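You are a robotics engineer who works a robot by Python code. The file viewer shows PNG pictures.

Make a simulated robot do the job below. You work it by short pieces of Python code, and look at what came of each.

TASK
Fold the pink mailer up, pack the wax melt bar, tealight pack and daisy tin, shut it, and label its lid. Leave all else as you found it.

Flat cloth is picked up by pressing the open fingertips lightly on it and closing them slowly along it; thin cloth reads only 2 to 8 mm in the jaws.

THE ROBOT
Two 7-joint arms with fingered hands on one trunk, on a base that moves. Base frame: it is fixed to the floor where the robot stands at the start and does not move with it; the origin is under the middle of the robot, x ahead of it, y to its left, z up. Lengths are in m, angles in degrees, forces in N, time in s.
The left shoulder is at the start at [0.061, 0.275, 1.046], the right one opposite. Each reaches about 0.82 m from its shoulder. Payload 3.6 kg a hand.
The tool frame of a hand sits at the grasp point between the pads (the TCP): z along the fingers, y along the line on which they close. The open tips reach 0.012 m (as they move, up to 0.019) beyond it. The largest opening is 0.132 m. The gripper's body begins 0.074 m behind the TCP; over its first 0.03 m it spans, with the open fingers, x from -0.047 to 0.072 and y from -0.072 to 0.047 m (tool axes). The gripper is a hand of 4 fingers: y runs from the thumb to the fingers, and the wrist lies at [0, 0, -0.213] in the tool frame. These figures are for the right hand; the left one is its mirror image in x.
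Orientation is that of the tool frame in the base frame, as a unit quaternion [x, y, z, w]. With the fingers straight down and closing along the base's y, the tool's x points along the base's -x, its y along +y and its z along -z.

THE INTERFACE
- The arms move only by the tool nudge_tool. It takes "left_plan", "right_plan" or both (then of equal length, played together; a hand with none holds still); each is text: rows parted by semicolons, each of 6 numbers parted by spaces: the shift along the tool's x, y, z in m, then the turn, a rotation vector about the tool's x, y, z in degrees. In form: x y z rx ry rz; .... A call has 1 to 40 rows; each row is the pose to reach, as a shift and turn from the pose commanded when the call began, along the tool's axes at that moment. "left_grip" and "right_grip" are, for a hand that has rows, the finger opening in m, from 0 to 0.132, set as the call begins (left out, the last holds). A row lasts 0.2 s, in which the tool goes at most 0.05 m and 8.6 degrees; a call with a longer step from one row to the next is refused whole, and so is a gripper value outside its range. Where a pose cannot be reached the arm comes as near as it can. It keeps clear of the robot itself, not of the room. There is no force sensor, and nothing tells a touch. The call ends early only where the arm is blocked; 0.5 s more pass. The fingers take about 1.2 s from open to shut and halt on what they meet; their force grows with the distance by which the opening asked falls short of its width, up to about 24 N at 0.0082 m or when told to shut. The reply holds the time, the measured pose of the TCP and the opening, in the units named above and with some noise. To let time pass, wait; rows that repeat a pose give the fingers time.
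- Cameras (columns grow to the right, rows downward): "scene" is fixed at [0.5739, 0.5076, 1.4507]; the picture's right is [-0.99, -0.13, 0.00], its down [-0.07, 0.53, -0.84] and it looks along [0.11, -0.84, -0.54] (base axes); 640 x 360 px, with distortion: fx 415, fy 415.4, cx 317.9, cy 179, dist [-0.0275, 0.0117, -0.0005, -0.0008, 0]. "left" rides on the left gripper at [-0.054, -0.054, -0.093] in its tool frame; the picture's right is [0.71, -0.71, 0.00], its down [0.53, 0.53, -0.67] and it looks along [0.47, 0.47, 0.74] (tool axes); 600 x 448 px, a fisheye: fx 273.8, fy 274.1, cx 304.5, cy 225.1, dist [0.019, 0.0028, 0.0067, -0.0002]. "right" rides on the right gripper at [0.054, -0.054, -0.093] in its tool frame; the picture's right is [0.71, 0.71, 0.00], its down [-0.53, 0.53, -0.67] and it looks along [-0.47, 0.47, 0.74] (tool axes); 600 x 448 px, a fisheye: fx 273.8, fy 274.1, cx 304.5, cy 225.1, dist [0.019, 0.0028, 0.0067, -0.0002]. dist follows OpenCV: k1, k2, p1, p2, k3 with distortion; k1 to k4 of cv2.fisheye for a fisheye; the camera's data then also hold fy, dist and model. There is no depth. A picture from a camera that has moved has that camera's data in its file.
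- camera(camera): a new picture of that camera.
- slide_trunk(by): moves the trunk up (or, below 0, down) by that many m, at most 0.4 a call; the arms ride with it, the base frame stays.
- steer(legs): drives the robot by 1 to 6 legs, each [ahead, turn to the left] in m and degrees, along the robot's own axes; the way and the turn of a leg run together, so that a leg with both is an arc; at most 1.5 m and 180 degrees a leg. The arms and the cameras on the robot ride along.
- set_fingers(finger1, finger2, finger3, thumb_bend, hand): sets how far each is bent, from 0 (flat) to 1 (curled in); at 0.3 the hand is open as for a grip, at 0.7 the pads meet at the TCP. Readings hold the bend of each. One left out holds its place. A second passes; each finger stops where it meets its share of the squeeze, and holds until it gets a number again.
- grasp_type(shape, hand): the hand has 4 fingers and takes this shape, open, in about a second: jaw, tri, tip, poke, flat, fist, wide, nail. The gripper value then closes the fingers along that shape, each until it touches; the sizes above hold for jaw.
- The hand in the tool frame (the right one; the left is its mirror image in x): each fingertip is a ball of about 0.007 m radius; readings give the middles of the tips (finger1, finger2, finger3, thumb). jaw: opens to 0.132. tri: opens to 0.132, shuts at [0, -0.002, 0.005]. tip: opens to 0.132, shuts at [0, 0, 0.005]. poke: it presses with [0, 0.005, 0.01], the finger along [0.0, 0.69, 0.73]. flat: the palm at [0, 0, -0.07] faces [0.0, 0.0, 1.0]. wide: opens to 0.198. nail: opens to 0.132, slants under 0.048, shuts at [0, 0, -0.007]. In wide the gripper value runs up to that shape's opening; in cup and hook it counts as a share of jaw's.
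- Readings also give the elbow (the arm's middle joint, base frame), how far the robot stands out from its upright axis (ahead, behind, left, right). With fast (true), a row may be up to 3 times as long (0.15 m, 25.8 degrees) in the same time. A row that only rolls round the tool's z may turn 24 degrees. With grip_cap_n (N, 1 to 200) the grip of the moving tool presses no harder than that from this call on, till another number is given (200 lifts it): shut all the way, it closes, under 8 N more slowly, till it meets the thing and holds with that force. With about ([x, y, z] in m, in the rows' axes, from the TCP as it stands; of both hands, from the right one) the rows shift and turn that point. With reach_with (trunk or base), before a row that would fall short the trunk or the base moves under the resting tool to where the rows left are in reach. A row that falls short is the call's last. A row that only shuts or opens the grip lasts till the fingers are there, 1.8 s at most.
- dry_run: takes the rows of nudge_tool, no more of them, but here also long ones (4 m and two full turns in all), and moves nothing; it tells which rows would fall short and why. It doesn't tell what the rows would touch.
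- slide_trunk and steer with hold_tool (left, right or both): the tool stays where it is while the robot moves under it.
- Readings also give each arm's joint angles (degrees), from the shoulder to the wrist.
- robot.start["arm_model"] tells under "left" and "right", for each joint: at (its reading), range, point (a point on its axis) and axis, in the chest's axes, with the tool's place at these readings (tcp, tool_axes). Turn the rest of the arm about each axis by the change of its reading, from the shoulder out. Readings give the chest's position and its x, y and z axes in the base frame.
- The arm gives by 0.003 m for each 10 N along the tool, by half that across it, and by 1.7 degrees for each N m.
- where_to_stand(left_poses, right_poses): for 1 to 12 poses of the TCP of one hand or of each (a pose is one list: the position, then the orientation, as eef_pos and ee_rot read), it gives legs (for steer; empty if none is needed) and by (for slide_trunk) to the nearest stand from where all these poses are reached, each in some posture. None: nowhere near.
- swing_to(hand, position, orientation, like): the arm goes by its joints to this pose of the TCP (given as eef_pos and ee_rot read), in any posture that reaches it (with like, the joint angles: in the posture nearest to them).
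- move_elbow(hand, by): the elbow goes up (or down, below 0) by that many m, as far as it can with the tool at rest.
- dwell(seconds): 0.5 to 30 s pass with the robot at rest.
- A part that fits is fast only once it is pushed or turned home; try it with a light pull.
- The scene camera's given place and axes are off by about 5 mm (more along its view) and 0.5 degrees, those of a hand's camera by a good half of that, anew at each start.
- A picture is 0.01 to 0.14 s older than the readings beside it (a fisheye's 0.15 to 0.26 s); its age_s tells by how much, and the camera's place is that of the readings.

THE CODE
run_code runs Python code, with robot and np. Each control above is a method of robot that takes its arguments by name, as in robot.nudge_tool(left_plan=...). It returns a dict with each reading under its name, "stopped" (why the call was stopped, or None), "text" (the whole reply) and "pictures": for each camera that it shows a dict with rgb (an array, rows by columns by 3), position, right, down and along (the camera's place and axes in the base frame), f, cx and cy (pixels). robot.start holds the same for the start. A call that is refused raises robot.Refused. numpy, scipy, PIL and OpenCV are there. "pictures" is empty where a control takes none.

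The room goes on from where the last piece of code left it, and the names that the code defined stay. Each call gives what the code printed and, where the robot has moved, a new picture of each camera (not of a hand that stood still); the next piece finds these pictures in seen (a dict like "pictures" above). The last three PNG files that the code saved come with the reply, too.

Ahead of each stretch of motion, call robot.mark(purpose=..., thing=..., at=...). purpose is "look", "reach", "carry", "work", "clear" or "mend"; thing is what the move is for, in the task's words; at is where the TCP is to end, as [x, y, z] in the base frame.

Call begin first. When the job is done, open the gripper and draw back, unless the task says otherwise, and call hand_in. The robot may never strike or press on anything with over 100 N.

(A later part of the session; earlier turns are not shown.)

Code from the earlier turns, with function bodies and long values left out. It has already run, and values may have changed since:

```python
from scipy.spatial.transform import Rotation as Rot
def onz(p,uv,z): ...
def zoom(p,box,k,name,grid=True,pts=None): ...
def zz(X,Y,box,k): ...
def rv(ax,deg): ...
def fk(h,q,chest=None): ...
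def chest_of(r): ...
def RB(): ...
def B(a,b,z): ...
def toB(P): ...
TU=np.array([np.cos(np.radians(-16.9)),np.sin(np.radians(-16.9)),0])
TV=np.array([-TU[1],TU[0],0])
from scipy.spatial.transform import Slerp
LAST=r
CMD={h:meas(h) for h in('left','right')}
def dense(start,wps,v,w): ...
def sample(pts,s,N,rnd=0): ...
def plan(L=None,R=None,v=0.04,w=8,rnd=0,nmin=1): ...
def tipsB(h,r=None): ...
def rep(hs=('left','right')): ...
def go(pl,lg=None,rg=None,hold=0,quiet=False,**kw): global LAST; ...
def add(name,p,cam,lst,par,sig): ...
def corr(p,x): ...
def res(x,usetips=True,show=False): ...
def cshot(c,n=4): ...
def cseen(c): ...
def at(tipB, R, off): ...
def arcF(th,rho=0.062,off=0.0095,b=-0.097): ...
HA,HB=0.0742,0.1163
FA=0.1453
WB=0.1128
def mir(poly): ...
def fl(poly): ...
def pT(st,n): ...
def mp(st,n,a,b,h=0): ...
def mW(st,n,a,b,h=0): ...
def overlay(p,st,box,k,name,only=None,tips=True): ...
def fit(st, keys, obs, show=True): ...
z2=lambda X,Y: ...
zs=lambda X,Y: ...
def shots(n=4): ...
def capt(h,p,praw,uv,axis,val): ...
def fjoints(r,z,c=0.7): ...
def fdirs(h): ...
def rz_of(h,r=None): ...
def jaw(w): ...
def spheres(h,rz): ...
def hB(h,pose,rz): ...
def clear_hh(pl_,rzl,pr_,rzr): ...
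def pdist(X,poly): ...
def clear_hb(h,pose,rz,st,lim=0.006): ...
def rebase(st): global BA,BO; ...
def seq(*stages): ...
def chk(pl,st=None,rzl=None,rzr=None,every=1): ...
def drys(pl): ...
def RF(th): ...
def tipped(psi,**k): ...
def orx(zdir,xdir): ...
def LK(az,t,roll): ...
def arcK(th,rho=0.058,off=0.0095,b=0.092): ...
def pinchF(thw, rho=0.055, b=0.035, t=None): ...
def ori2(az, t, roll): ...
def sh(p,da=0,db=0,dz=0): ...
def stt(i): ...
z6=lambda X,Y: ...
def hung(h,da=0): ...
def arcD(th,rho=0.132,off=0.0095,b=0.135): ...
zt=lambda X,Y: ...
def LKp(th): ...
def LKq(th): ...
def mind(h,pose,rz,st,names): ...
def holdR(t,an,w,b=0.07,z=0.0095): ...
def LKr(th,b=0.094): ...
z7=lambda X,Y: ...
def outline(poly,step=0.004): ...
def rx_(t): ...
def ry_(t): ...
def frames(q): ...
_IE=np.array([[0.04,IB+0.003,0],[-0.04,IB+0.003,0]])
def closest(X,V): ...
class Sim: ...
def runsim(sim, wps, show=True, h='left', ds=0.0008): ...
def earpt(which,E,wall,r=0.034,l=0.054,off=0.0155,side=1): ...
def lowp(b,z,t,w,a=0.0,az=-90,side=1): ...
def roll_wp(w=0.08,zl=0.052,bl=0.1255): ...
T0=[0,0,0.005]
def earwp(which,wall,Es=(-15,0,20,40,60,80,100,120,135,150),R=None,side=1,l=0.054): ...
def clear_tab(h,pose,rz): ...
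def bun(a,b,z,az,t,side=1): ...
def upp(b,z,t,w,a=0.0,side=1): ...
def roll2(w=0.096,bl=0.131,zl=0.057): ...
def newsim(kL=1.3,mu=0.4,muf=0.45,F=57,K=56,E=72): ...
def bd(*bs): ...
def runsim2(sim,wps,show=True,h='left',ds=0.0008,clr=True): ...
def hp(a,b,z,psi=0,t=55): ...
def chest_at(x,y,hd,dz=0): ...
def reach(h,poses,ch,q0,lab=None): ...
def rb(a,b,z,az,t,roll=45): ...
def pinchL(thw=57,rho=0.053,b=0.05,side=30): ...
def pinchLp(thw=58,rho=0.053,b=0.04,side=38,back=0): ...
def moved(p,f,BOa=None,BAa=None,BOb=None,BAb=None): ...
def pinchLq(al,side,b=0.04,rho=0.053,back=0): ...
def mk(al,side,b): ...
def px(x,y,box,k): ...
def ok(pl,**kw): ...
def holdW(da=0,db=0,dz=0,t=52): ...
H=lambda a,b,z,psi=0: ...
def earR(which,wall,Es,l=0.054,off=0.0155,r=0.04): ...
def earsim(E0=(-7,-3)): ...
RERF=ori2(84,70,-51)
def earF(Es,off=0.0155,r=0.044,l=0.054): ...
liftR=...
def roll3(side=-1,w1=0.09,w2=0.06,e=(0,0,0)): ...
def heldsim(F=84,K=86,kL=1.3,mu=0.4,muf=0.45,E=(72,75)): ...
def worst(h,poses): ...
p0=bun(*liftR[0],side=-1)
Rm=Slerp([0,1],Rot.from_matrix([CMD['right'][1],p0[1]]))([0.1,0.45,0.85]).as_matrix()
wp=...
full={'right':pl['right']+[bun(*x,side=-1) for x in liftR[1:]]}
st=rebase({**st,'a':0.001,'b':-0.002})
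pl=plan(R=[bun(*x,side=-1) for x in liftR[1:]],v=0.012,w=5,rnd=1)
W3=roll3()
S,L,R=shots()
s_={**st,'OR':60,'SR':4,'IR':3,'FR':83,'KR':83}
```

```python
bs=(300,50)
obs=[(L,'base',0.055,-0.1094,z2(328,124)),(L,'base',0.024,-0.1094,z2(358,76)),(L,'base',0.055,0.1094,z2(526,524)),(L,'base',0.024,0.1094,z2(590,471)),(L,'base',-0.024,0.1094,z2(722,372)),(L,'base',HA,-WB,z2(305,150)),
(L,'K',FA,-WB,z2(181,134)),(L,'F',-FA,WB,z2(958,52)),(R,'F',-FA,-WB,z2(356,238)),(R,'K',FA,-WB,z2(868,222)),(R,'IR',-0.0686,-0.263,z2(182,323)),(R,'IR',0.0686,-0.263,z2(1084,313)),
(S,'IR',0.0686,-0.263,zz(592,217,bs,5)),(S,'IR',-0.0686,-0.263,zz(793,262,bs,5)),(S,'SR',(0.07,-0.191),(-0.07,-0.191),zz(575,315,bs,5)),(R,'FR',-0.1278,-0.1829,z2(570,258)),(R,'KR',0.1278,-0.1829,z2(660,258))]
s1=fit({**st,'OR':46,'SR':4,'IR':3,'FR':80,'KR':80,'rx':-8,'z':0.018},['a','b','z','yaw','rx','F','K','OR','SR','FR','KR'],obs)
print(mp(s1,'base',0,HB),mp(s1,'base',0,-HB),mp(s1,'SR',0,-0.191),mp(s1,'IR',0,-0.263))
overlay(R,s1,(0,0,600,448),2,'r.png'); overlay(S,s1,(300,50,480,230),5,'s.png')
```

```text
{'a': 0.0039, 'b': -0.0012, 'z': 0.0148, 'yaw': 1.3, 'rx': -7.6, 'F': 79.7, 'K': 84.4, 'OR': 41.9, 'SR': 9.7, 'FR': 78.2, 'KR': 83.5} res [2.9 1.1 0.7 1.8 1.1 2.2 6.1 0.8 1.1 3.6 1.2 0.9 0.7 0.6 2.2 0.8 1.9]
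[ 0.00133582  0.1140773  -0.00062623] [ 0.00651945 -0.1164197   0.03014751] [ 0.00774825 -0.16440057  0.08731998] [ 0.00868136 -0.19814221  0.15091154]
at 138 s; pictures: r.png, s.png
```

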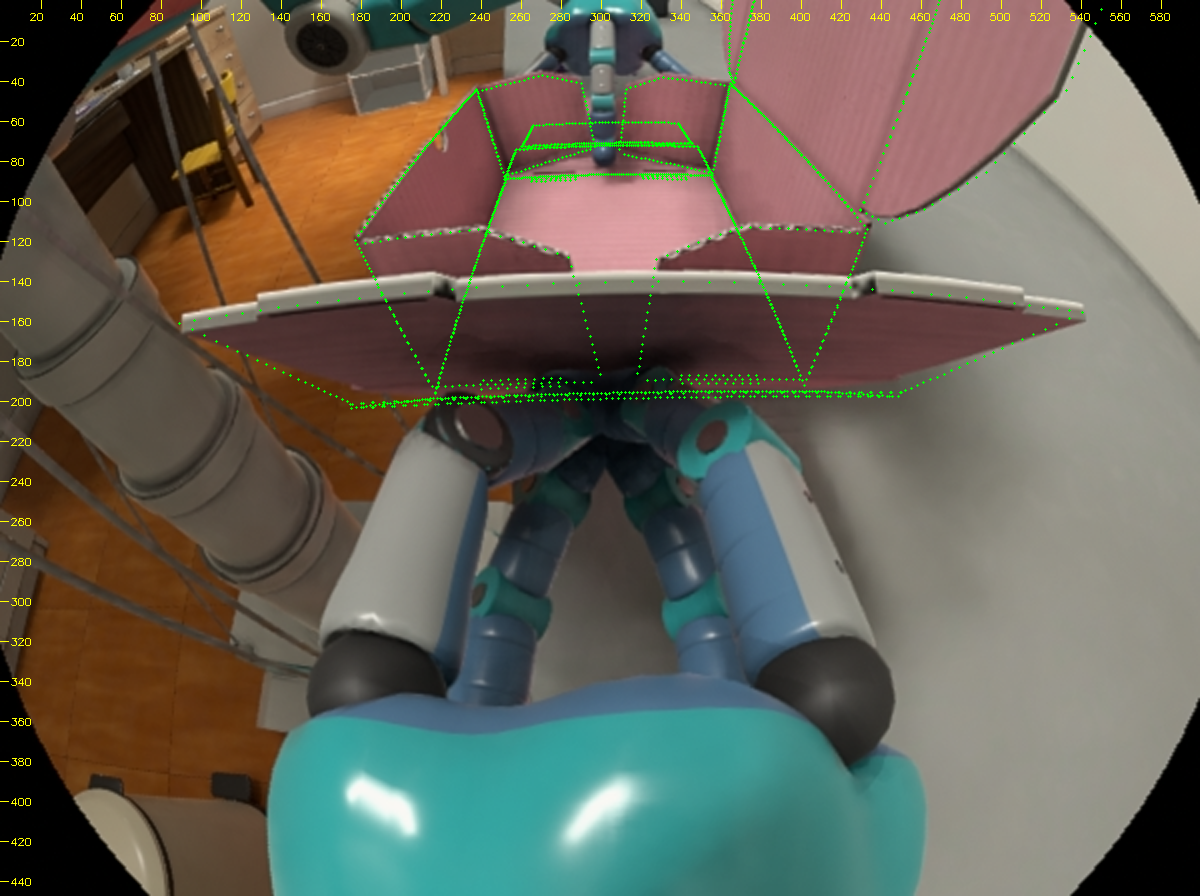

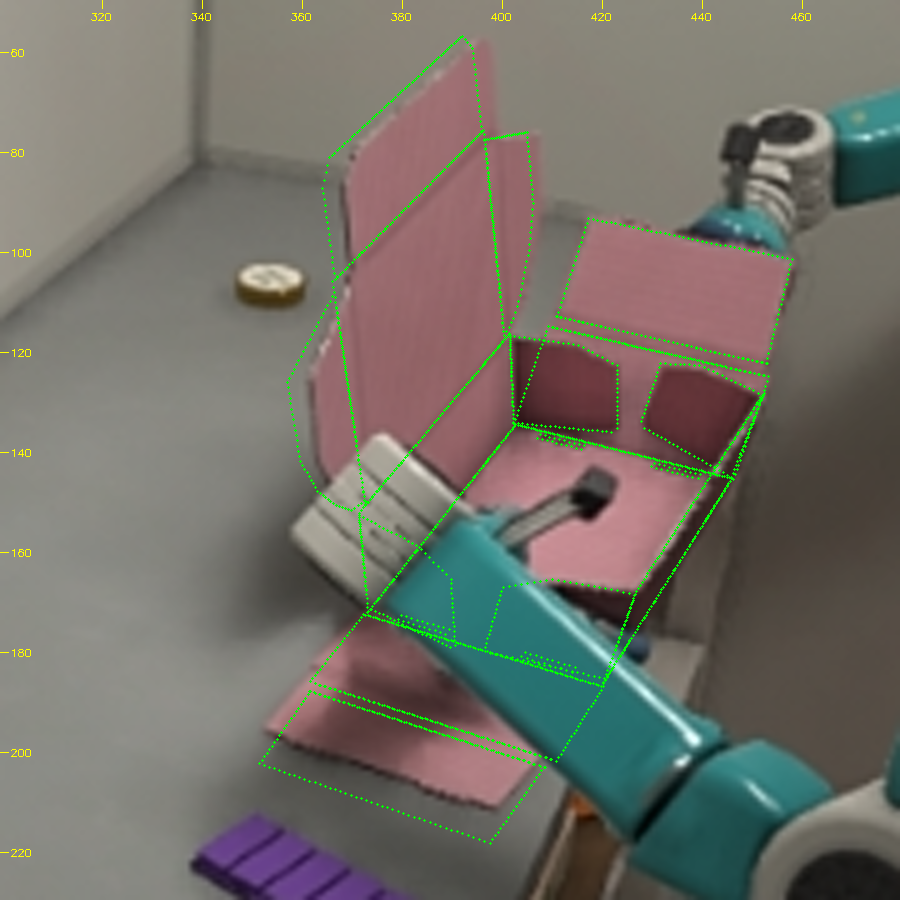

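```python
def runsim3(sim,wps,tip,show=True,h='right',ds=0.0008):
    # tip=dict(th, k, f, W): the box may tip about the far crease (mirrored frame: b=-HB)
    prev=None; log=[]; piv=np.array([0,-HB,0.002])
    def one(A,rad):
        Rx=rx_(tip['th']); Ab=(A-piv)@Rx+piv; sim.step(Ab,rad); M=0
        for k,x in sim.con_.items():
            if k[0]=='h': M+=np.cross(Ab[k[1]]-piv,-x)[0]
        tip['M']=0.7*tip.get('M',0)+0.3*M; e=tip['M']-tip['W']-tip['k']*tip['th']; e=np.sign(e)*max(0,abs(e)-tip['f'])
        tip['th']=max(0,tip['th']+np.clip(0.03*e,-0.003,0.003))
    for pose,rz,lab in wps:
        rz=np.array(jaw(rz) if np.ndim(rz)==0 else rz)
        if prev is not None:
            pts,s_=dense(prev[0],[pose],ds,0.8); N=max(int(s_[-1])+1,int(abs(rz-prev[1]).max()/ds)+1,3); Fm=0
            for i,p in enumerate(sample(pts,s_,N)):
                z=prev[1]+(rz-prev[1])*(i+1)/N; A,rad,na=hB(h,p,np.round(z/0.0002)*0.0002)
                if h=='right': A=A*[1,-1,1]
                one(A,rad); Fm=max(Fm,np.linalg.norm(sim.F))
            for _ in range(8): one(A,rad)
            tb=frames(sim.q)[6]; tb=tb[0]@_IE[0]+tb[1]; s=sim.st()
            if show: print(lab,'tip %.1f M %.2f'%(np.degrees(tip['th']),tip['M']),np.degrees(sim.q).round().astype(int).tolist(),'F',sim.F.round(1),'tab',tb[1:].round(3),sim.desc(na))
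            log.append((pose,rz,s,tip['th']))
        prev=(pose,rz)
    return log
import copy
W3=roll3(); base_sims={}
for name,tp,muf in(('spring',dict(th=0,k=1.1,f=0.01,W=0.068),0.9),('fric',dict(th=0,k=0.4,f=0.10,W=0.068),0.45)):
    s=heldsim(F=81,K=85,mu=0.45,muf=muf); print(name); runsim3(s,W3[:8],tp); base_sims[name]=(s,tp)
```

```text
spring
lift1 tip 0.0 M 0.04 [81, 81, 72, 75, 2, 1, 1] F [ 0.1 -0.2  0.1] tab [0.266 0.009] th>IL 0.2 w 2.0
lift2 tip 1.4 M 0.13 [81, 81, 72, 75, 5, 3, 2] F [ 0.3 -0.2  0.3] tab [0.265 0.022] th>IL 0.5 w 2.0
lift3 tip 3.6 M 0.17 [81, 81, 72, 75, 8, 4, 3] F [ 0.7 -0.1  0.4] tab [0.263 0.031] th>IL 0.9 w 2.0
lift4 tip 4.4 M 0.16 [81, 81, 72, 75, 12, 4, 4] F [ 0.5 -0.5  0.4] tab [0.26  0.044] th>IL 0.7 w 2.0
lift5 tip 4.1 M 0.12 [81, 81, 72, 75, 22, 4, 3] F [ 0.3 -0.5  0.3] tab [0.251 0.066] th>IL 0.6 w 2.0
lift6 tip 4.3 M 0.17 [81, 81, 72, 75, 34, 3, 2] F [ 0.2 -0.4  0.4] tab [0.236 0.091] th>IL 0.6 w 2.0
lift7 tip 4.9 M 0.18 [81, 81, 79, 79, 50, 2, 1] F [ 0.  -1.2  0.3] tab [0.208 0.12 ] f1>IL 0.7 th>IL 0.5 FL|OL 0.3 KL|OL 0.2 w 2.5
fric
lift1 tip 0.0 M 0.04 [81, 81, 72, 75, 2, 1, 1] F [ 0.1 -0.1  0.1] tab [0.266 0.009] th>IL 0.2 w 2.0
lift2 tip 0.1 M 0.17 [81, 81, 72, 75, 8, 4, 3] F [ 0.3 -0.1  0.5] tab [0.263 0.031] th>IL 0.6 w 2.0
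lift3 tip 1.0 M 0.18 [81, 81, 72, 75, 14, 4, 3] F [ 0.5 -0.2  0.5] tab [0.259 0.047] th>IL 0.7 w 2.0
lift4 tip 1.1 M 0.14 [81, 81, 72, 75, 21, 4, 3] F [ 0.2 -0.4  0.3] tab [0.252 0.064] th>IL 0.5 w 2.0
lift5 tip 1.1 M 0.14 [81, 81, 72, 75, 29, 4, 3] F [ 0.2 -0.3  0.3] tab [0.243 0.082] th>IL 0.5 w 2.0
lift6 tip 1.6 M 0.19 [81, 81, 75, 75, 40, 4, 3] F [ 0.2 -0.5  0.5] tab [0.225 0.105] th>IL 0.7 FL|OL 0.1 w 2.1
lift7 tip 3.1 M 0.20 [81, 81, 80, 80, 54, 3, 2] F [ 0.  -1.1  0.4] tab [0.198 0.127] f1>IL 0.8 th>IL 0.4 FL|OL 0.4 KL|OL 0.2 w 2.5
at 138 s; pictures: none, as the robot has not moved
```

```python
def nowsim(mu,muf,kL=1.3):
    s=Sim([80,84,78,82,42,8,4],[72,68,72,75,19,6,2],[145,137,143,148,44,18,10],kL,mu,muf); s.hold=np.radians(81); return s
def roll4(a=0.005,w1=0.09,w2=0.06,side=-1,U=((0.16,0.139,72),(0.125,0.136,66),(0.097,0.126,57),(0.078,0.108,43))):
    W=[(CMD['right'],0.002,''),(bun(a,0.203,0.096,-90,74,side),w1,'open')]
    for b,z,t in U: W.append((upp(b,z,t,w1,a,side),w1,'U %.3f %.3f %d'%(b,z,t)))
    W.append((W[-1][0],w2,'w2'))
    for b,z,t in [(0.128,0.059,28),(0.128,0.053,12),(0.128,0.043,0)]: W.append((lowp(b,z,t,w2,a,side=side),w2,'%.3f %.3f %d'%(b,z,t)))
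    Rv=W[-1][0][1]; pc=at((a,side*0.112,0.036),Rv,T0)
    W.append((pc,w2,'shift'))
    for ww in(0.03,0.02): W.append((pc,ww,'close %.3f'%ww))
    return W
for tp,mu,muf in((dict(k=0.75,f=0.02),0.45,0.9),(dict(k=0.2,f=0.09),0.45,0.4),(dict(k=0.2,f=0.09),0.6,1.0)):
    print(tp,mu,muf); runsim3(nowsim(mu,muf),roll4(a=0.0),dict(th=np.radians(7.6),W=0.068,M=0.17,**tp))
```

```text
{'k': 0.75, 'f': 0.02} 0.45 0.9
open tip 9.7 M 0.19 [81, 81, 73, 75, 37, 11, 5] F [ 0.  -0.2  0.5] tab [0.222 0.106] th>IL 0.3 f1>IL 0.3 w 2.0
U 0.160 0.139 72 tip 9.8 M 0.22 [81, 81, 80, 80, 52, 14, 6] F [ 0.  -0.9  0.5] tab [0.185 0.133] f1>IL 0.6 th>IL 0.4 FL|OL 0.3 KL|OL 0.2 w 2.5
U 0.125 0.136 66 tip 9.2 M 0.16 [81, 81, 85, 85, 74, 14, 6] F [ 0.  -1.5  0.1] tab [0.132 0.149] f1>IL 0.9 th>IL 0.7 FL|OL 0.4 KL|OL 0.3 w 2.5
U 0.097 0.126 57 tip 8.2 M 0.16 [81, 81, 92, 91, 92, 18, 7] F [ 0.  -3.2 -0.6] tab [0.079 0.143] f1>IL 2.0 th>IL 1.3 FL|OL 0.5 FL|SL 0.5 KL|OL 0.2 KL|SL 0.5 w 2.0
U 0.078 0.108 43 tip 4.4 M -0.14 [81, 81, 95, 95, 92, 48, 23] F [-0.  -2.6 -1.7] tab [0.039 0.098] f1>IL 1.2 th>IL 1.9 FL|SL 0.8 KL|SL 0.9 w 1.5
w2 tip 1.2 M 0.07 [81, 81, 89, 89, 89, 45, 24] F [ 0.1 -2.7 -1.2] tab [0.046 0.104] f2>OL 1.5 f3>OL 1.5 f1>IL 1.2 th>IL 1.2 FL|SL 0.6 KL|SL 0.5 w 1.7
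0.128 0.059 28 tip 0.0 M -0.38 [81, 81, 92, 92, 90, 54, 39] F [ 0.1 -2.  -2.8] tab [0.039 0.073] th>IL 1.8 f1>IL 1.7 FL|SL 0.8 KL|SL 0.8 w 1.5
0.128 0.053 12 tip 0.0 M -0.72 [81, 81, 88, 88, 86, 66, 58] F [ 0.  -1.7 -4.1] tab [0.053 0.041] f2>OL 0.6 f3>OL 0.5 f1>IL 1.8 th>IL 1.7 FL|SL 1.0 FL|IL 0.3 KL|SL 1.2 KL|IL 0.2 w 1.0
0.128 0.043 0 tip 0.0 M -0.67 [82, 82, 87, 87, 86, 70, 74] F [ 0.   0.4 -3.4] tab [0.068 0.022] th>IL 1.7 f1>IL 1.7 FL|OL 0.7 FL|SL 1.5 FL|IL 1.1 KL|OL 0.5 KL|SL 2.4 KL|IL 1.3
shift tip 0.0 M -0.71 [83, 83, 88, 88, 86, 73, 85] F [-0.   2.1 -3.2] tab [0.082 0.012] th>IL 1.8 f1>IL 2.0 FL|OL 0.2 FL|SL 3.0 FL|IL 3.9 KL|SL 3.0 KL|IL 0.4
close 0.030 tip 0.0 M -0.29 [83, 83, 88, 88, 87, 73, 98] F [-0.   4.3 -0.7] tab [0.097 0.006] f1>IL 2.9 th>IL 2.9 FL|OL 0.6 FL|SL 3.4 FL|IL 4.4 KL|OL 0.3 KL|SL 3.6 KL|IL 1.4
close 0.020 tip 0.1 M 0.13 [83, 83, 89, 89, 88, 73, 103] F [ 0.  -5.4  4.3] tab [0.104 0.005] f3>OL 5.6 f2>OL 5.6 f1>IL 2.8 th>IL 2.8 FL|SL 2.3 FL|IL 0.9 KL|SL 3.3
{'k': 0.2, 'f': 0.09} 0.45 0.4
open tip 9.2 M 0.17 [81, 81, 74, 75, 37, 11, 5] F [ 0.  -0.3  0.4] tab [0.22  0.108] th>IL 0.2 f1>IL 0.3 w 2.0
U 0.160 0.139 72 tip 9.2 M 0.19 [81, 81, 80, 80, 53, 14, 6] F [ 0.  -1.   0.4] tab [0.182 0.134] f1>IL 0.6 th>IL 0.4 FL|OL 0.3 KL|OL 0.2 w 2.5
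U 0.125 0.136 66 tip 9.2 M 0.11 [81, 81, 85, 85, 74, 14, 6] F [ 0.  -1.5 -0.1] tab [0.132 0.149] f1>IL 0.9 th>IL 0.7 FL|OL 0.4 KL|OL 0.3 w 2.5
U 0.097 0.126 57 tip 9.2 M 0.06 [81, 81, 92, 92, 92, 20, 6] F [ 0.  -3.9 -1.2] tab [0.078 0.143] f1>IL 2.4 th>IL 1.8 FL|OL 1.3 FL|SL 0.3 KL|OL 0.6 KL|SL 0.4 w 1.9
U 0.078 0.108 43 tip 4.7 M -0.38 [81, 81, 88, 88, 88, 50, 31] F [-0.  -1.2 -2. ] tab [0.044 0.092] f1>IL 1.0 th>IL 1.3 FL|OL 0.3 FL|SL 0.1 KL|OL 0.2 KL|SL 0.3 w 1.8
w2 tip 1.3 M 0.03 [81, 81, 88, 88, 89, 43, 28] F [ 0.  -2.5 -0.7] tab [0.046 0.103] f2>OL 1.3 f3>OL 1.1 f1>IL 0.8 th>IL 0.9 FL|SL 0.5 KL|OL 0.1 KL|SL 0.2 w 1.8
0.128 0.059 28 tip 0.0 M -0.41 [81, 81, 87, 88, 86, 55, 41] F [ 0.  -0.9 -2.4] tab [0.044 0.074] f3>OL 0.1 th>IL 1.2 f1>IL 1.4 FL|OL 0.3 KL|OL 0.3 w 2.0
0.128 0.053 12 tip 0.0 M -0.60 [81, 81, 87, 87, 86, 65, 58] F [ 0.  -1.4 -3.3] tab [0.053 0.042] f2>OL 1.0 f3>OL 0.9 f1>IL 1.4 th>IL 1.4 FL|OL 0.1 FL|SL 0.6 FL|IL 0.2 KL|OL 0.3 KL|SL 0.3 KL|IL 0.2 w 1.5
0.128 0.043 0 tip 0.0 M -0.53 [82, 82, 87, 87, 86, 68, 76] F [ 0.   1.3 -2.5] tab [0.068 0.022] th>IL 1.4 f1>IL 1.4 FL|OL 1.0 FL|SL 1.4 FL|IL 1.2 KL|OL 0.8 KL|SL 2.2 KL|IL 1.7
shift tip 0.0 M -0.55 [82, 82, 88, 88, 86, 71, 86] F [ 0.   2.7 -2.3] tab [0.083 0.012] th>IL 1.7 f1>IL 1.8 FL|OL 0.3 FL|SL 2.7 FL|IL 4.6 KL|SL 3.0 KL|IL 0.3
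close 0.030 tip 0.0 M -0.30 [83, 83, 88, 88, 87, 72, 99] F [-0.   4.4 -0.7] tab [0.097 0.006] f1>IL 2.4 th>IL 2.4 FL|OL 0.4 FL|SL 4.0 FL|IL 5.3 KL|OL 0.2 KL|SL 3.9 KL|IL 1.5
close 0.020 tip 0.2 M 0.30 [83, 83, 89, 89, 88, 73, 103] F [ 0.1 -5.3  4.3] tab [0.104 0.005] f3>OL 5.3 f2>OL 5.2 f1>IL 2.2 th>IL 2.2 FL|SL 2.6 FL|IL 0.9 KL|SL 3.7
{'k': 0.2, 'f': 0.09} 0.6 1.0
open tip 10.5 M 0.18 [81, 81, 73, 75, 35, 10, 4] F [ 0.  -0.1  0.5] tab [0.226 0.103] th>IL 0.3 f1>IL 0.3 w 2.0
U 0.160 0.139 72 tip 10.7 M 0.20 [81, 81, 79, 79, 51, 13, 6] F [ 0.  -1.   0.4] tab [0.189 0.131] f1>IL 0.6 th>IL 0.5 FL|OL 0.4 KL|OL 0.2 w 2.5
U 0.125 0.136 66 tip 10.7 M 0.09 [81, 81, 85, 85, 73, 13, 5] F [ 0.  -1.7 -0.2] tab [0.138 0.149] f1>IL 0.9 th>IL 0.8 FL|OL 0.4 KL|OL 0.3 w 2.6
U 0.097 0.126 57 tip 10.1 M 0.14 [81, 81, 92, 92, 92, 21, 4] F [ 0.  -6.   0.7] tab [0.078 0.143] f1>SL 0.4 th>SL 0.2 f1>IL 3.0 th>IL 2.5 FL|OL 2.4 KL|OL 2.1 w 1.9
U 0.078 0.108 43 tip 5.7 M -0.34 [81, 81, 98, 98, 93, 56, 21] F [-0.  -3.5 -2.6] tab [0.036 0.089] f1>IL 2.4 th>IL 2.0 FL|OL 1.1 FL|SL 0.7 KL|OL 0.5 KL|SL 0.7 w 2.7
w2 tip 1.9 M 0.10 [81, 81, 88, 88, 88, 50, 24] F [ 0.1 -2.4 -0.4] tab [0.045 0.1  ] f2>OL 1.0 f3>OL 0.7 f1>IL 1.2 th>IL 1.4 FL|SL 0.6 KL|SL 0.5 w 2.0
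0.128 0.059 28 tip 0.0 M -0.34 [81, 81, 92, 92, 90, 57, 36] F [-0.1 -2.1 -2.6] tab [0.039 0.074] th>IL 1.8 f1>IL 1.7 FL|SL 0.8 KL|SL 0.7 w 1.8
0.128 0.053 12 tip 0.0 M -0.69 [81, 81, 88, 88, 86, 65, 58] F [-0.  -1.6 -4. ] tab [0.053 0.041] f2>OL 0.4 f3>OL 0.3 f1>IL 1.9 th>IL 1.9 FL|SL 1.2 FL|IL 0.4 KL|SL 1.3 KL|IL 0.4 w 1.1
0.128 0.043 0 tip 0.0 M -0.71 [82, 82, 87, 87, 86, 69, 74] F [-0.   0.3 -3.6] tab [0.068 0.022] th>IL 1.9 f1>IL 1.8 FL|OL 0.6 FL|SL 1.8 FL|IL 1.2 KL|OL 0.4 KL|SL 2.7 KL|IL 1.6
shift tip 0.0 M -0.70 [83, 83, 88, 88, 86, 72, 85] F [-0.   2.2 -3.1] tab [0.082 0.012] th>IL 1.8 f1>IL 2.0 FL|OL 0.1 FL|SL 3.2 FL|IL 4.2 KL|SL 3.1 KL|IL 0.3
close 0.030 tip 0.0 M -0.30 [83, 83, 88, 88, 87, 72, 98] F [-0.1  4.3 -0.7] tab [0.097 0.006] f1>IL 3.1 th>IL 3.0 FL|OL 0.5 FL|SL 3.8 FL|IL 4.7 KL|OL 0.3 KL|SL 3.7 KL|IL 1.4
close 0.020 tip 0.0 M 0.15 [83, 83, 89, 89, 88, 72, 104] F [ 0.3 -5.7  0.7] tab [0.104 0.005] f3>OL 6.9 f2>OL 6.7 f1>IL 2.9 th>IL 3.0 FL|SL 2.0 FL|IL 0.5 KL|SL 3.6 KL|IL 0.3
at 138 s; pictures: none, as the robot has not moved
```

```python
anc=B(*tipsB('left')[2]); Pl,Rl=CMD['left']
def pitchL(deg,dz):
    Rr=rv(RB()@[1,0,0],deg); return (anc+Rr@(Pl-anc)+[0,0,dz],Rr@Rl)
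pt=pitchL(7,-0.0025); print('tilt now',np.degrees(np.arccos(-Rl[2,2])).round(1),'->',np.degrees(np.arccos(-pt[1][2,2])).round(1),(toB(pt[0])-toB(Pl)).round(4))
print(clear_hb('left',pt,rz_of('left'),{**st,'F':84,'K':86},0.006))
pl=plan(L=[pt],R=[bun(0.004,0.188,0.086,-90,74,-1)],v=0.004,w=1.8); print(len(pl['left'])); assert ok(pl)
robot.mark(purpose="work",thing="pink mailer: roll the right inner wall",at=[float(x) for x in pl['right'][-1][0]])
r=go(pl,rg=0.09,quiet=True); rep()
S,L,R=shots()
s_={**st,'OR':60,'SR':9,'IR':4,'FR':83,'KR':83}
overlay(L,s_,(0,0,600,448),2,'l.png'); overlay(R,s_,(0,0,600,448),2,'r.png'); overlay(S,s_,(300,50,480,230),5,'s.png')
```

```text
tilt now 52.0 -> 45.0 [ 0.     -0.0016 -0.0034]
['base-f3d -4', 'F-thd -1', 'K-f2d -2', 'FL-f3m -0', 'FL-thd -0', 'KL-f2d -2', 'KL-f3m 5', 'OL-f3d -3', 'table-f3d -2']
4
t 139.2 stopped None
left B [-0.0026  0.1063  0.0258] err mm [1.9 0.1 5.2] deg 0.3 w 0.0733 fingers bend [0.6, 0.13, 0.64, 0.23] q [  15.   17.  -12.  103. -117.   92. -152.] elbow v -0.114 z 0.900
   tips tool [[-0.0228, -0.0004, 0.0061], [-0.0006, 0.0887, -0.0042], [0.0158, 0.0006, 0.0049], [-0.0001, -0.0853, -0.0008]]
   tips B [[-0.0033, 0.0859, 0.0377], [0.0862, 0.1076, 0.0291], [-0.0019, 0.1139, 0.0111], [-0.0879, 0.108, 0.0265]]
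right B [ 0.0034 -0.1926  0.0883] err mm [-0.6  0.2  0.9] deg 0.1 w 0.092 jaw bend [0.43, 0.43, 0.43, 0.42] q [  24.   58.  -45.   98.  -41.   51. -139.] elbow v -1.002 z 1.030
   tips tool [[0.0505, 0.0001, 0.0048], [-0.0004, 0.0505, 0.0051], [-0.0515, 0.0002, 0.0054], [-0.0002, -0.06, 0.0029]]
   tips B [[0.0393, -0.1782, 0.1212], [0.0387, -0.1977, 0.0522], [-0.033, -0.1974, 0.0517], [-0.0391, -0.178, 0.1282]]
at 140 s; pictures: scene, right, left, l.png, r.png, s.png
```

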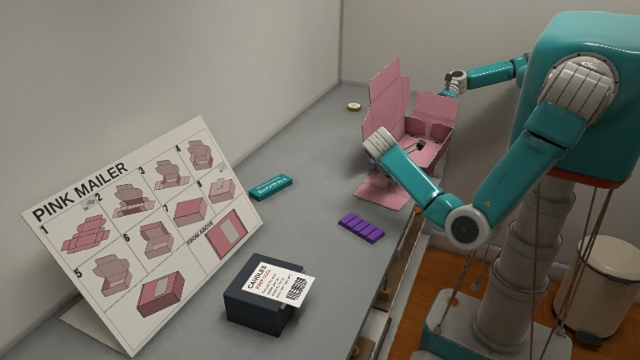

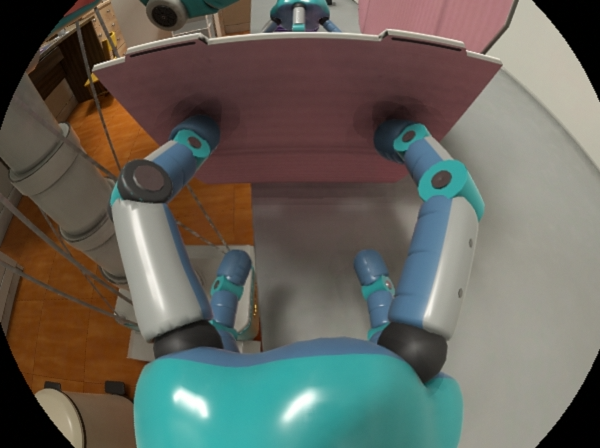

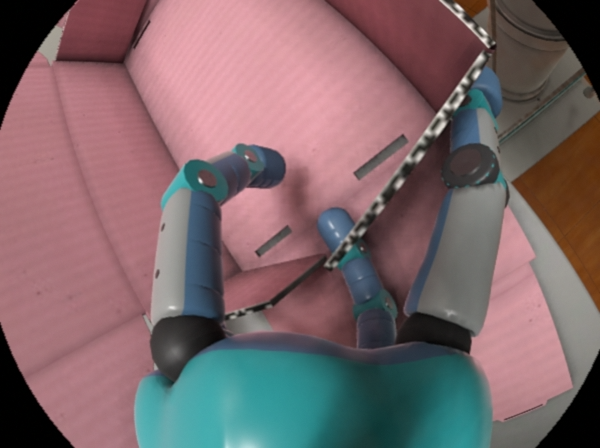

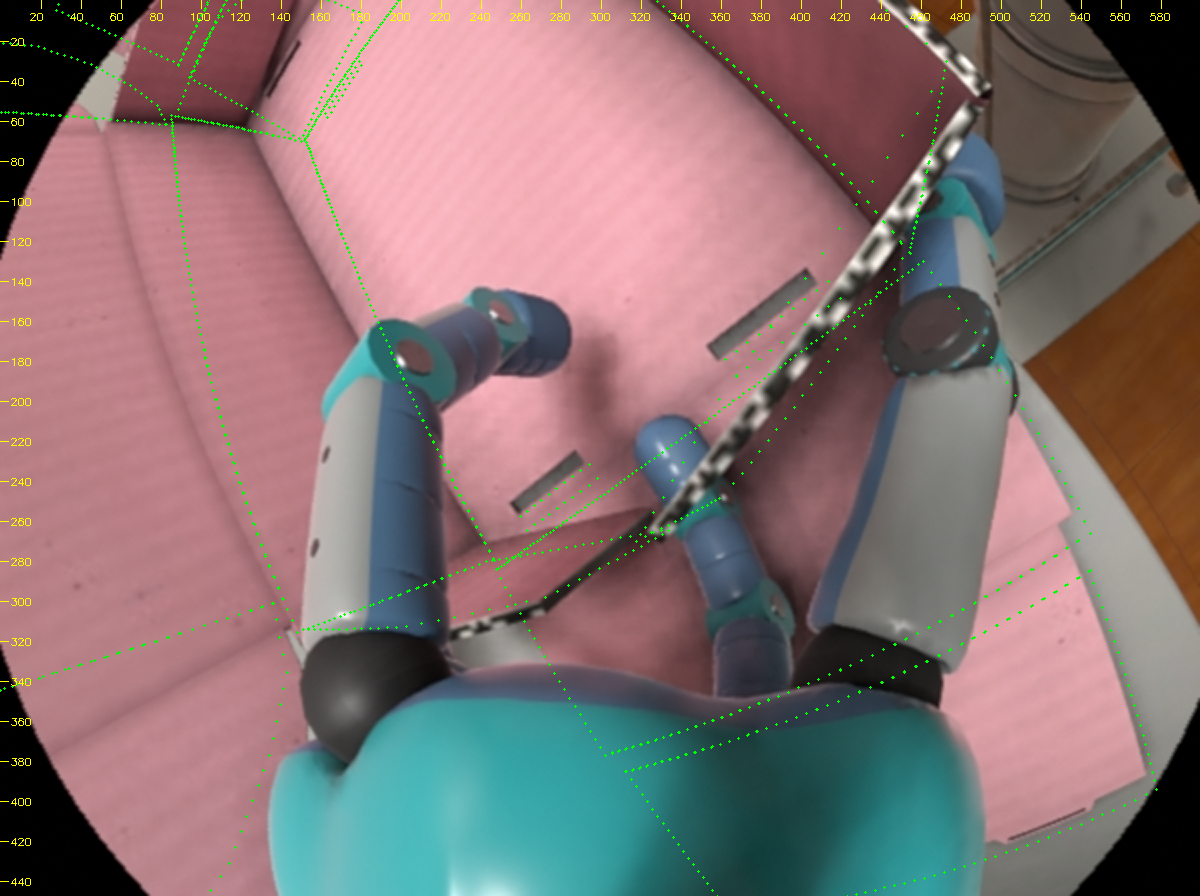

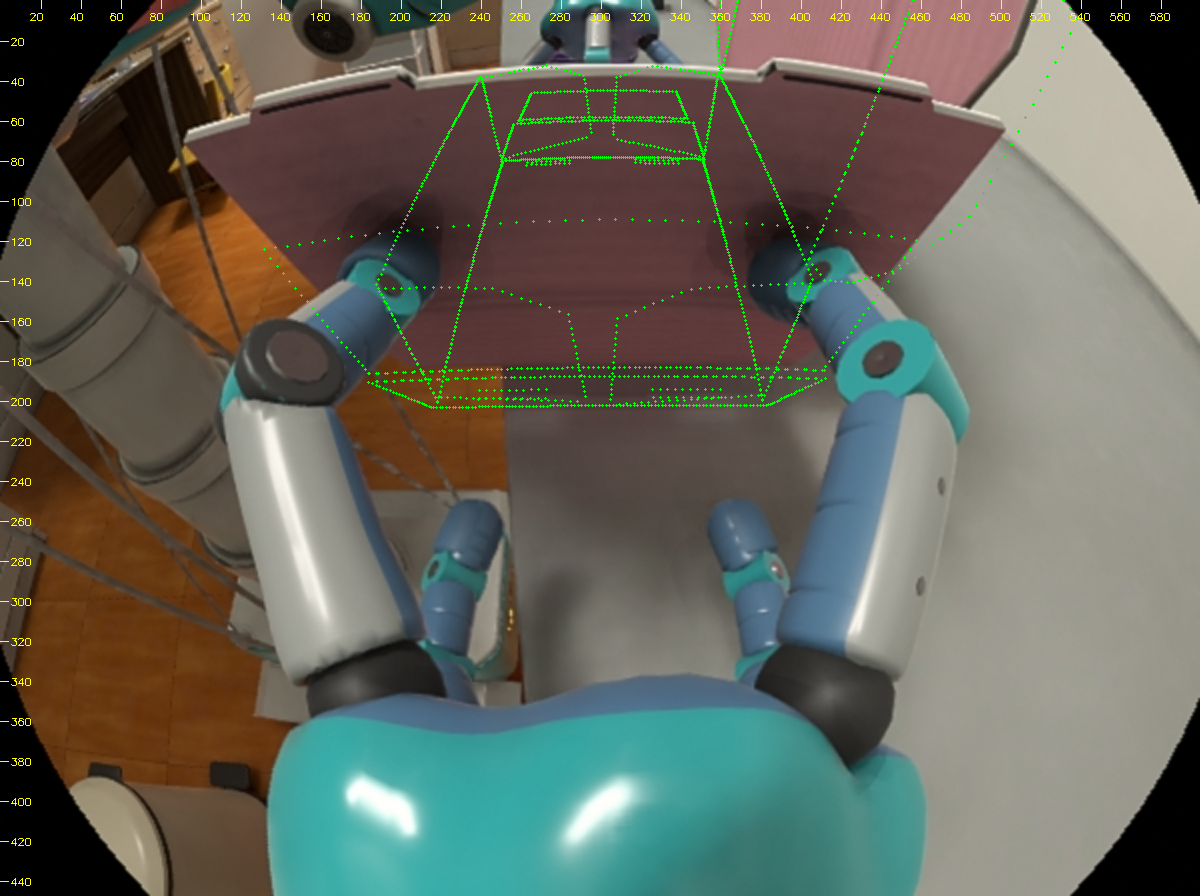

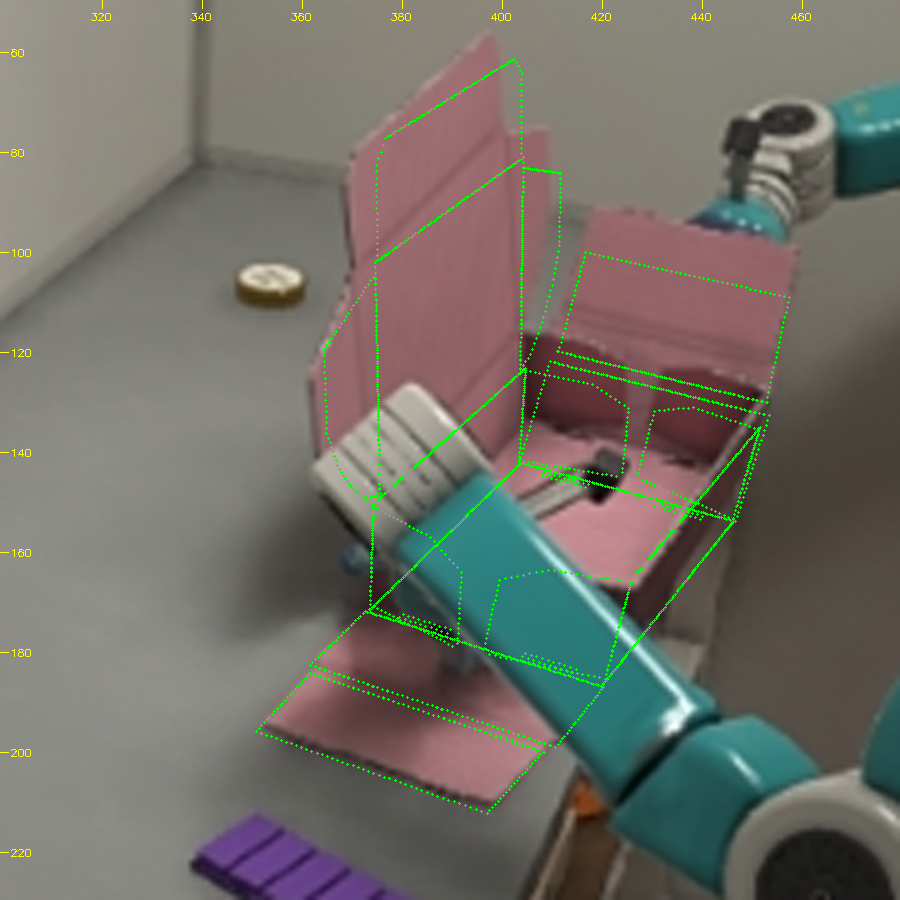

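```python
obs=[(L,'base',0.055,-0.1094,z2(268,96)),(L,'base',0.024,-0.1094,z2(299,43)),(L,'base',0.055,0.1094,z2(515,508)),(L,'base',0.024,0.1094,z2(580,456)),(L,'base',-0.024,0.1094,z2(712,353)),(L,'base',-0.055,0.1094,z2(812,275)),(L,'base',HA,-WB,z2(248,124)),
(L,'K',FA,-WB,z2(112,121)),(L,'F',-FA,WB,z2(988,96)),(R,'IR',-0.0686,-0.263,z2(187,138)),(R,'IR',0.0686,-0.263,z2(1004,124)),(R,'base',(0.07,-HB),(-0.07,-HB),z2(600,364)),
(S,'IR',0.0686,-0.263,zz(592,204,bs,5)),(S,'IR',-0.0686,-0.263,zz(798,249,bs,5)),(S,'SR',(0.07,-0.191),(-0.07,-0.191),zz(575,312,bs,5)),(S,'DL',0.2613,0.167,zz(309,378,bs,5))]
s1=fit({**st,'OR':46,'SR':8,'IR':4,'FR':82,'KR':83,'rx':-8,'z':0.018},['a','b','z','yaw','rx','F','K','OR','SR'],obs)
print(mp(s1,'base',0,HB),mp(s1,'base',0,-HB),mp(s1,'SR',0,-0.191),mp(s1,'IR',0,-0.263))
overlay(S,s1,(300,50,480,230),5,'s.png')
```

```text
{'a': 0.0021, 'b': -0.0052, 'z': 0.0165, 'yaw': -0.1, 'rx': -8.8, 'F': 81.1, 'K': 86.4, 'OR': 56.2, 'SR': -3.6} res [0.6 1.3 0.5 0.6 0.3 0.4 1.4 5.1 0.4 1.5 1.3 0.5 0.3 0.6 0.2 2.7]
[ 0.00226363  0.10973935 -0.00125199] [ 0.00201894 -0.12013002  0.03428357] [ 0.00197507 -0.15187219  0.10189628] [ 0.00193322 -0.18202009  0.16727041]
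at 140 s; pictures: s.png
```

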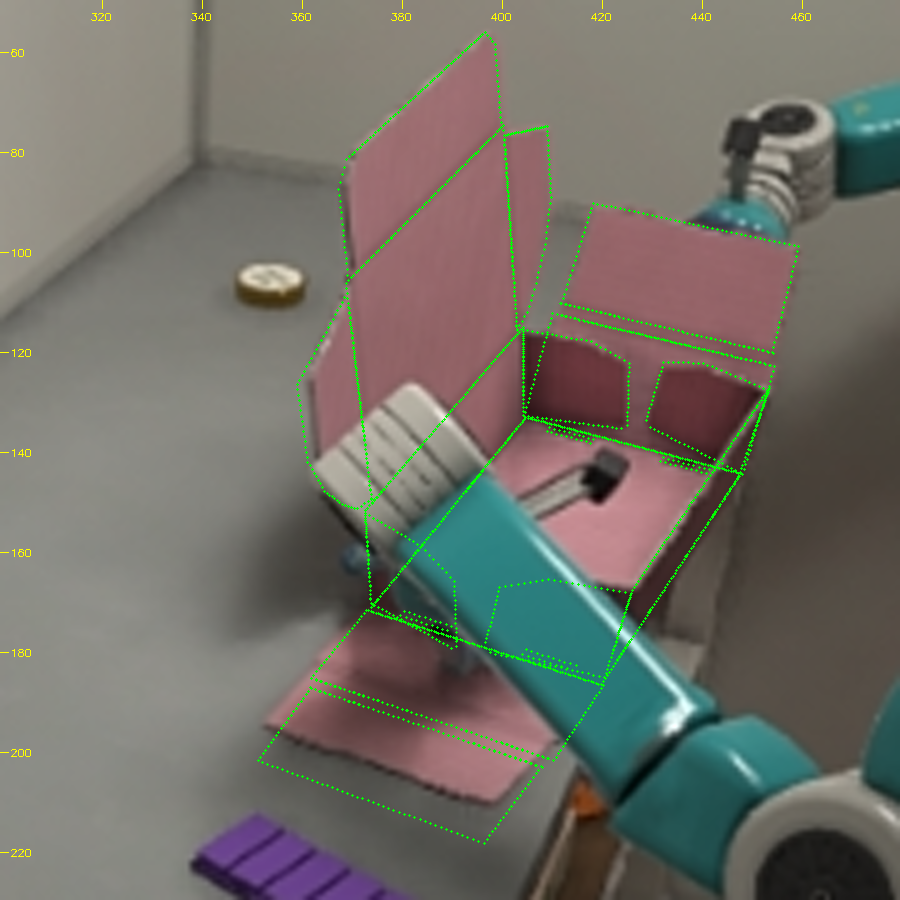

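```python
st=rebase({**st,'a':0.002,'b':-0.0065}); st.update(F=82,K=86)
def nowsim(mu,muf,kL=1.3):
    s=Sim([82,86,81,82,56,3,2],[72,68,72,75,25,0,0],[145,137,143,148,56,5,4],kL,mu,muf); s.hold=np.radians(82); return s
def roll5(a=0.0,w1=0.09,w2=0.06,side=-1,U=((0.158,0.143,73),(0.125,0.15,70),(0.098,0.142,63),(0.08,0.125,53),(0.075,0.105,42))):
    W=[(CMD['right'],w1,'')]
    for b,z,t in U: W.append((upp(b,z,t,w1,a,side),w1,'U %.3f %.3f %d'%(b,z,t)))
    W.append((W[-1][0],w2,'w2'))
    for b,z,t in [(0.128,0.059,28),(0.128,0.053,12),(0.128,0.043,0)]: W.append((lowp(b,z,t,w2,a,side=side),w2,'%.3f %.3f %d'%(b,z,t)))
    Rv=W[-1][0][1]; pc=at((a,side*0.112,0.036),Rv,T0)
    W.append((pc,w2,'shift'))
    for ww in(0.02,): W.append((pc,ww,'close %.3f'%ww))
    return W
for tp,mu,muf,kL in((dict(k=0.75,f=0.02),0.45,0.9,1.3),(dict(k=0.2,f=0.09),0.45,0.4,1.3),(dict(k=0.5,f=0.12),0.6,1.0,1.6),(dict(k=0.7,f=0.0),0.4,0.5,1.0)):
    print(tp,mu,muf,kL); runsim3(nowsim(mu,muf,kL),roll5()[:9],dict(th=np.radians(8.8),W=0.068,M=0.17,**tp))
```

```text
{'k': 0.75, 'f': 0.02} 0.45 0.9 1.3
U 0.158 0.143 73 tip 13.7 M 0.27 [82, 82, 80, 80, 51, 3, 2] F [-0.1 -0.6  0.7] tab [0.206 0.121] f1>IL 0.7 th>IL 0.4 FL|OL 0.2 KL|OL 0.1 w 2.2
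U 0.125 0.150 70 tip 14.7 M 0.29 [82, 82, 84, 84, 69, 3, 2] F [-0.1 -1.3  0.7] tab [0.164 0.144] f1>IL 0.9 th>IL 0.7 FL|OL 0.3 KL|OL 0.3 w 2.5
U 0.098 0.142 63 tip 14.0 M 0.23 [82, 82, 88, 88, 89, 3, 1] F [-0.1 -2.   0.3] tab [0.115 0.152] f1>IL 1.1 th>IL 0.9 FL|OL 0.4 KL|OL 0.3 w 2.5
U 0.080 0.125 53 tip 11.8 M -0.47 [82, 82, 103, 103, 94, 36, 0] F [ 0.1 -7.6 -1.7] tab [0.061 0.133] th>FL 0.2 f1>KL 0.5 f1>SL 12.3 th>SL 14.7 f1>IL 37.7 th>IL 38.2 FL|OL 4.0 KL|OL 2.0 w 0.9
U 0.075 0.105 42 tip 7.9 M 0.89 [84, 84, 116, 118, 95, 62, 5] F [  0.1 -19.7   0.9] tab [0.035 0.097] f1>KL 0.4 th>IL 36.9 f1>IL 39.7 FL|OL 9.4 KL|OL 9.6
w2 tip 6.2 M 0.15 [83, 84, 98, 99, 93, 69, 7] F [ 1.4 -9.6 -4.4] tab [0.036 0.09 ] f1>IL 43.6 th>IL 44.4 FL|OL 4.9 KL|OL 4.7
0.128 0.059 28 tip 3.3 M 0.01 [84, 84, 108, 108, 94, 75, 13] F [  2.  -13.7  -5.8] tab [0.033 0.073] f1>IL 44.1 th>IL 44.4 FL|OL 7.2 FL|IL 0.7 KL|OL 6.8
0.128 0.053 12 tip 0.0 M -0.70 [86, 85, 108, 107, 94, 73, 30] F [  1.2 -25.3 -12.5] tab [0.036 0.053] f1>IL 42.8 th>IL 43.1 FL|OL 22.6 FL|IL 5.6 KL|OL 4.5 KL|IL 5.7
{'k': 0.2, 'f': 0.09} 0.45 0.4 1.3
U 0.158 0.143 73 tip 13.1 M 0.22 [82, 82, 80, 80, 52, 3, 2] F [-0.1 -0.8  0.5] tab [0.203 0.124] f1>IL 0.6 th>IL 0.4 FL|OL 0.2 KL|OL 0.1 w 2.2
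U 0.125 0.150 70 tip 14.4 M 0.22 [82, 82, 84, 84, 70, 3, 2] F [-0.1 -1.4  0.4] tab [0.162 0.144] th>IL 0.6 f1>IL 0.9 FL|OL 0.3 KL|OL 0.2 w 2.4
U 0.098 0.142 63 tip 14.4 M 0.03 [82, 82, 88, 88, 88, 2, 1] F [-0.1 -2.  -0.6] tab [0.116 0.152] f1>IL 1.1 th>IL 1.0 FL|OL 0.4 KL|OL 0.3 w 2.5
U 0.080 0.125 53 tip 12.1 M -0.04 [82, 82, 97, 98, 93, 39, 3] F [ 0.  -5.6 -6.1] tab [0.056 0.128] f1>SL 10.7 th>SL 10.9 f1>IL 33.2 th>IL 34.1 FL|OL 2.7 KL|OL 2.4 w 2.9
U 0.075 0.105 42 tip 7.6 M 0.10 [82, 82, 114, 114, 96, 59, 4] F [ -0.  -12.2  -1.6] tab [0.035 0.101] f1>IL 33.3 th>IL 34.0 FL|OL 5.8 KL|OL 5.5 w 0.8
w2 tip 5.2 M 0.20 [82, 82, 98, 98, 93, 60, 7] F [ 0.2 -6.2 -1.5] tab [0.039 0.101] f1>IL 35.1 th>IL 35.4 FL|OL 2.5 FL|SL 0.2 KL|OL 2.5 KL|SL 0.1 w 2.1
0.128 0.059 28 tip 2.3 M 0.15 [82, 82, 100, 100, 94, 62, 20] F [ 1.1 -7.2 -2.1] tab [0.034 0.081] th>IL 35.1 f1>IL 35.1 FL|OL 3.4 KL|OL 3.1 w 2.2
0.128 0.053 12 tip 0.0 M -0.72 [84, 82, 106, 101, 93, 67, 38] F [  0.3 -14.8  -9. ] tab [0.037 0.053] f1>IL 34.9 th>IL 35.4 FL|OL 4.2 FL|IL 6.5 KL|OL 12.0 KL|IL 3.6
{'k': 0.5, 'f': 0.12} 0.6 1.0 1.6
U 0.158 0.143 73 tip 13.6 M 0.18 [82, 82, 80, 80, 51, 3, 2] F [-0.2 -1.3  0.2] tab [0.206 0.122] f1>IL 0.7 th>IL 0.7 FL|OL 0.2 KL|OL 0.1 w 2.7
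U 0.125 0.150 70 tip 13.6 M 0.24 [82, 82, 85, 85, 71, 4, 2] F [-0.2 -1.8  0.3] tab [0.158 0.146] th>IL 0.9 f1>IL 1.0 FL|OL 0.4 KL|OL 0.3 w 2.9
U 0.098 0.142 63 tip 13.6 M 0.11 [82, 82, 88, 88, 89, 3, 1] F [-0.2 -2.4 -0.4] tab [0.113 0.152] f1>IL 1.3 th>IL 1.2 FL|OL 0.5 KL|OL 0.4 w 3.0
U 0.080 0.125 53 tip 12.2 M 0.84 [82, 82, 100, 101, 94, 35, 2] F [ 0.  -9.2  1.7] tab [0.06  0.132] f1>SL 10.9 th>SL 11.0 f1>IL 36.8 th>IL 37.9 FL|OL 3.8 KL|OL 4.0 w 0.8
U 0.075 0.105 42 tip 9.6 M 0.44 [83, 83, 108, 107, 95, 65, 3] F [ -0.  -37.3  -4.3] tab [0.036 0.097] th>FL 6.1 f1>KL 3.6 f1>IL 36.4 th>IL 38.2 FL|OL 20.2 KL|OL 20.6
w2 tip 7.9 M 0.03 [84, 84, 101, 101, 93, 72, 4] F [ -2.4 -34.3  -6.9] tab [0.035 0.088] th>FL 2.8 f1>KL 3.1 th>SL 3.2 f1>SL 2.6 f1>IL 41.5 th>IL 40.9 FL|OL 19.3 KL|OL 19.0
0.128 0.059 28 tip 4.9 M -0.05 [84, 84, 107, 107, 95, 76, 12] F [  2. -38. -11.] tab [0.032 0.07 ] th>FL 1.2 f1>KL 2.6 f1>IL 38.1 th>IL 38.8 FL|OL 18.2 FL|IL 2.1 KL|OL 23.6 KL|IL 2.6
0.128 0.053 12 tip 0.4 M 0.09 [85, 85, 112, 108, 95, 73, 22] F [  0.4 -31.6  -8.9] tab [0.033 0.062] f1>IL 34.6 th>IL 35.6 FL|OL 15.0 FL|IL 1.3 KL|OL 19.5 KL|IL 4.0
{'k': 0.7, 'f': 0.0} 0.4 0.5 1.0
U 0.158 0.143 73 tip 11.4 M 0.23 [82, 82, 81, 81, 55, 4, 3] F [-0.1 -0.5  0.6] tab [0.194 0.129] f1>IL 0.6 th>IL 0.2 FL|OL 0.2 KL|OL 0.1 w 1.8
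U 0.125 0.150 70 tip 12.9 M 0.24 [82, 82, 85, 85, 72, 4, 3] F [-0.1 -1.   0.5] tab [0.155 0.146] th>IL 0.4 f1>IL 0.8 FL|OL 0.2 KL|OL 0.2 w 1.9
U 0.098 0.142 63 tip 12.0 M 0.20 [82, 82, 88, 88, 90, 4, 2] F [-0.  -1.4  0.3] tab [0.108 0.151] f1>IL 0.9 th>IL 0.6 FL|OL 0.3 KL|OL 0.2 w 1.7
U 0.080 0.125 53 tip 8.4 M -0.10 [82, 82, 94, 94, 92, 47, 7] F [-0.  -2.4 -1.5] tab [0.048 0.116] f1>IL 1.0 th>IL 1.8 FL|SL 0.7 KL|OL 0.7 KL|SL 0.3 w 1.4
U 0.075 0.105 42 tip 3.7 M -0.21 [82, 82, 88, 88, 89, 49, 32] F [-0.  -1.  -1.3] tab [0.042 0.09 ] th>IL 0.7 f1>IL 0.9 FL|OL 0.2 KL|OL 0.2 KL|SL 0.1 w 1.7
w2 tip 1.0 M 0.08 [82, 82, 92, 92, 91, 43, 29] F [-0.  -2.6 -0.5] tab [0.041 0.099] f2>OL 1.6 f3>OL 1.4 f1>IL 0.7 th>IL 0.8 FL|SL 0.5 KL|SL 0.5 w 1.5
0.128 0.059 28 tip 0.0 M -0.32 [82, 82, 88, 88, 88, 55, 40] F [ 0.  -0.8 -2. ] tab [0.042 0.073] th>IL 1.1 f1>IL 1.1 FL|OL 0.2 FL|SL 0.1 KL|OL 0.1 KL|SL 0.2 w 1.5
0.128 0.053 12 tip 0.0 M -0.46 [82, 82, 87, 88, 86, 68, 56] F [ 0.  -0.7 -2.5] tab [0.053 0.041] f2>OL 0.5 f3>OL 0.4 f1>IL 1.1 th>IL 1.1 FL|OL 0.3 KL|OL 0.2 w 1.7
at 140 s; pictures: none, as the robot has not moved
```

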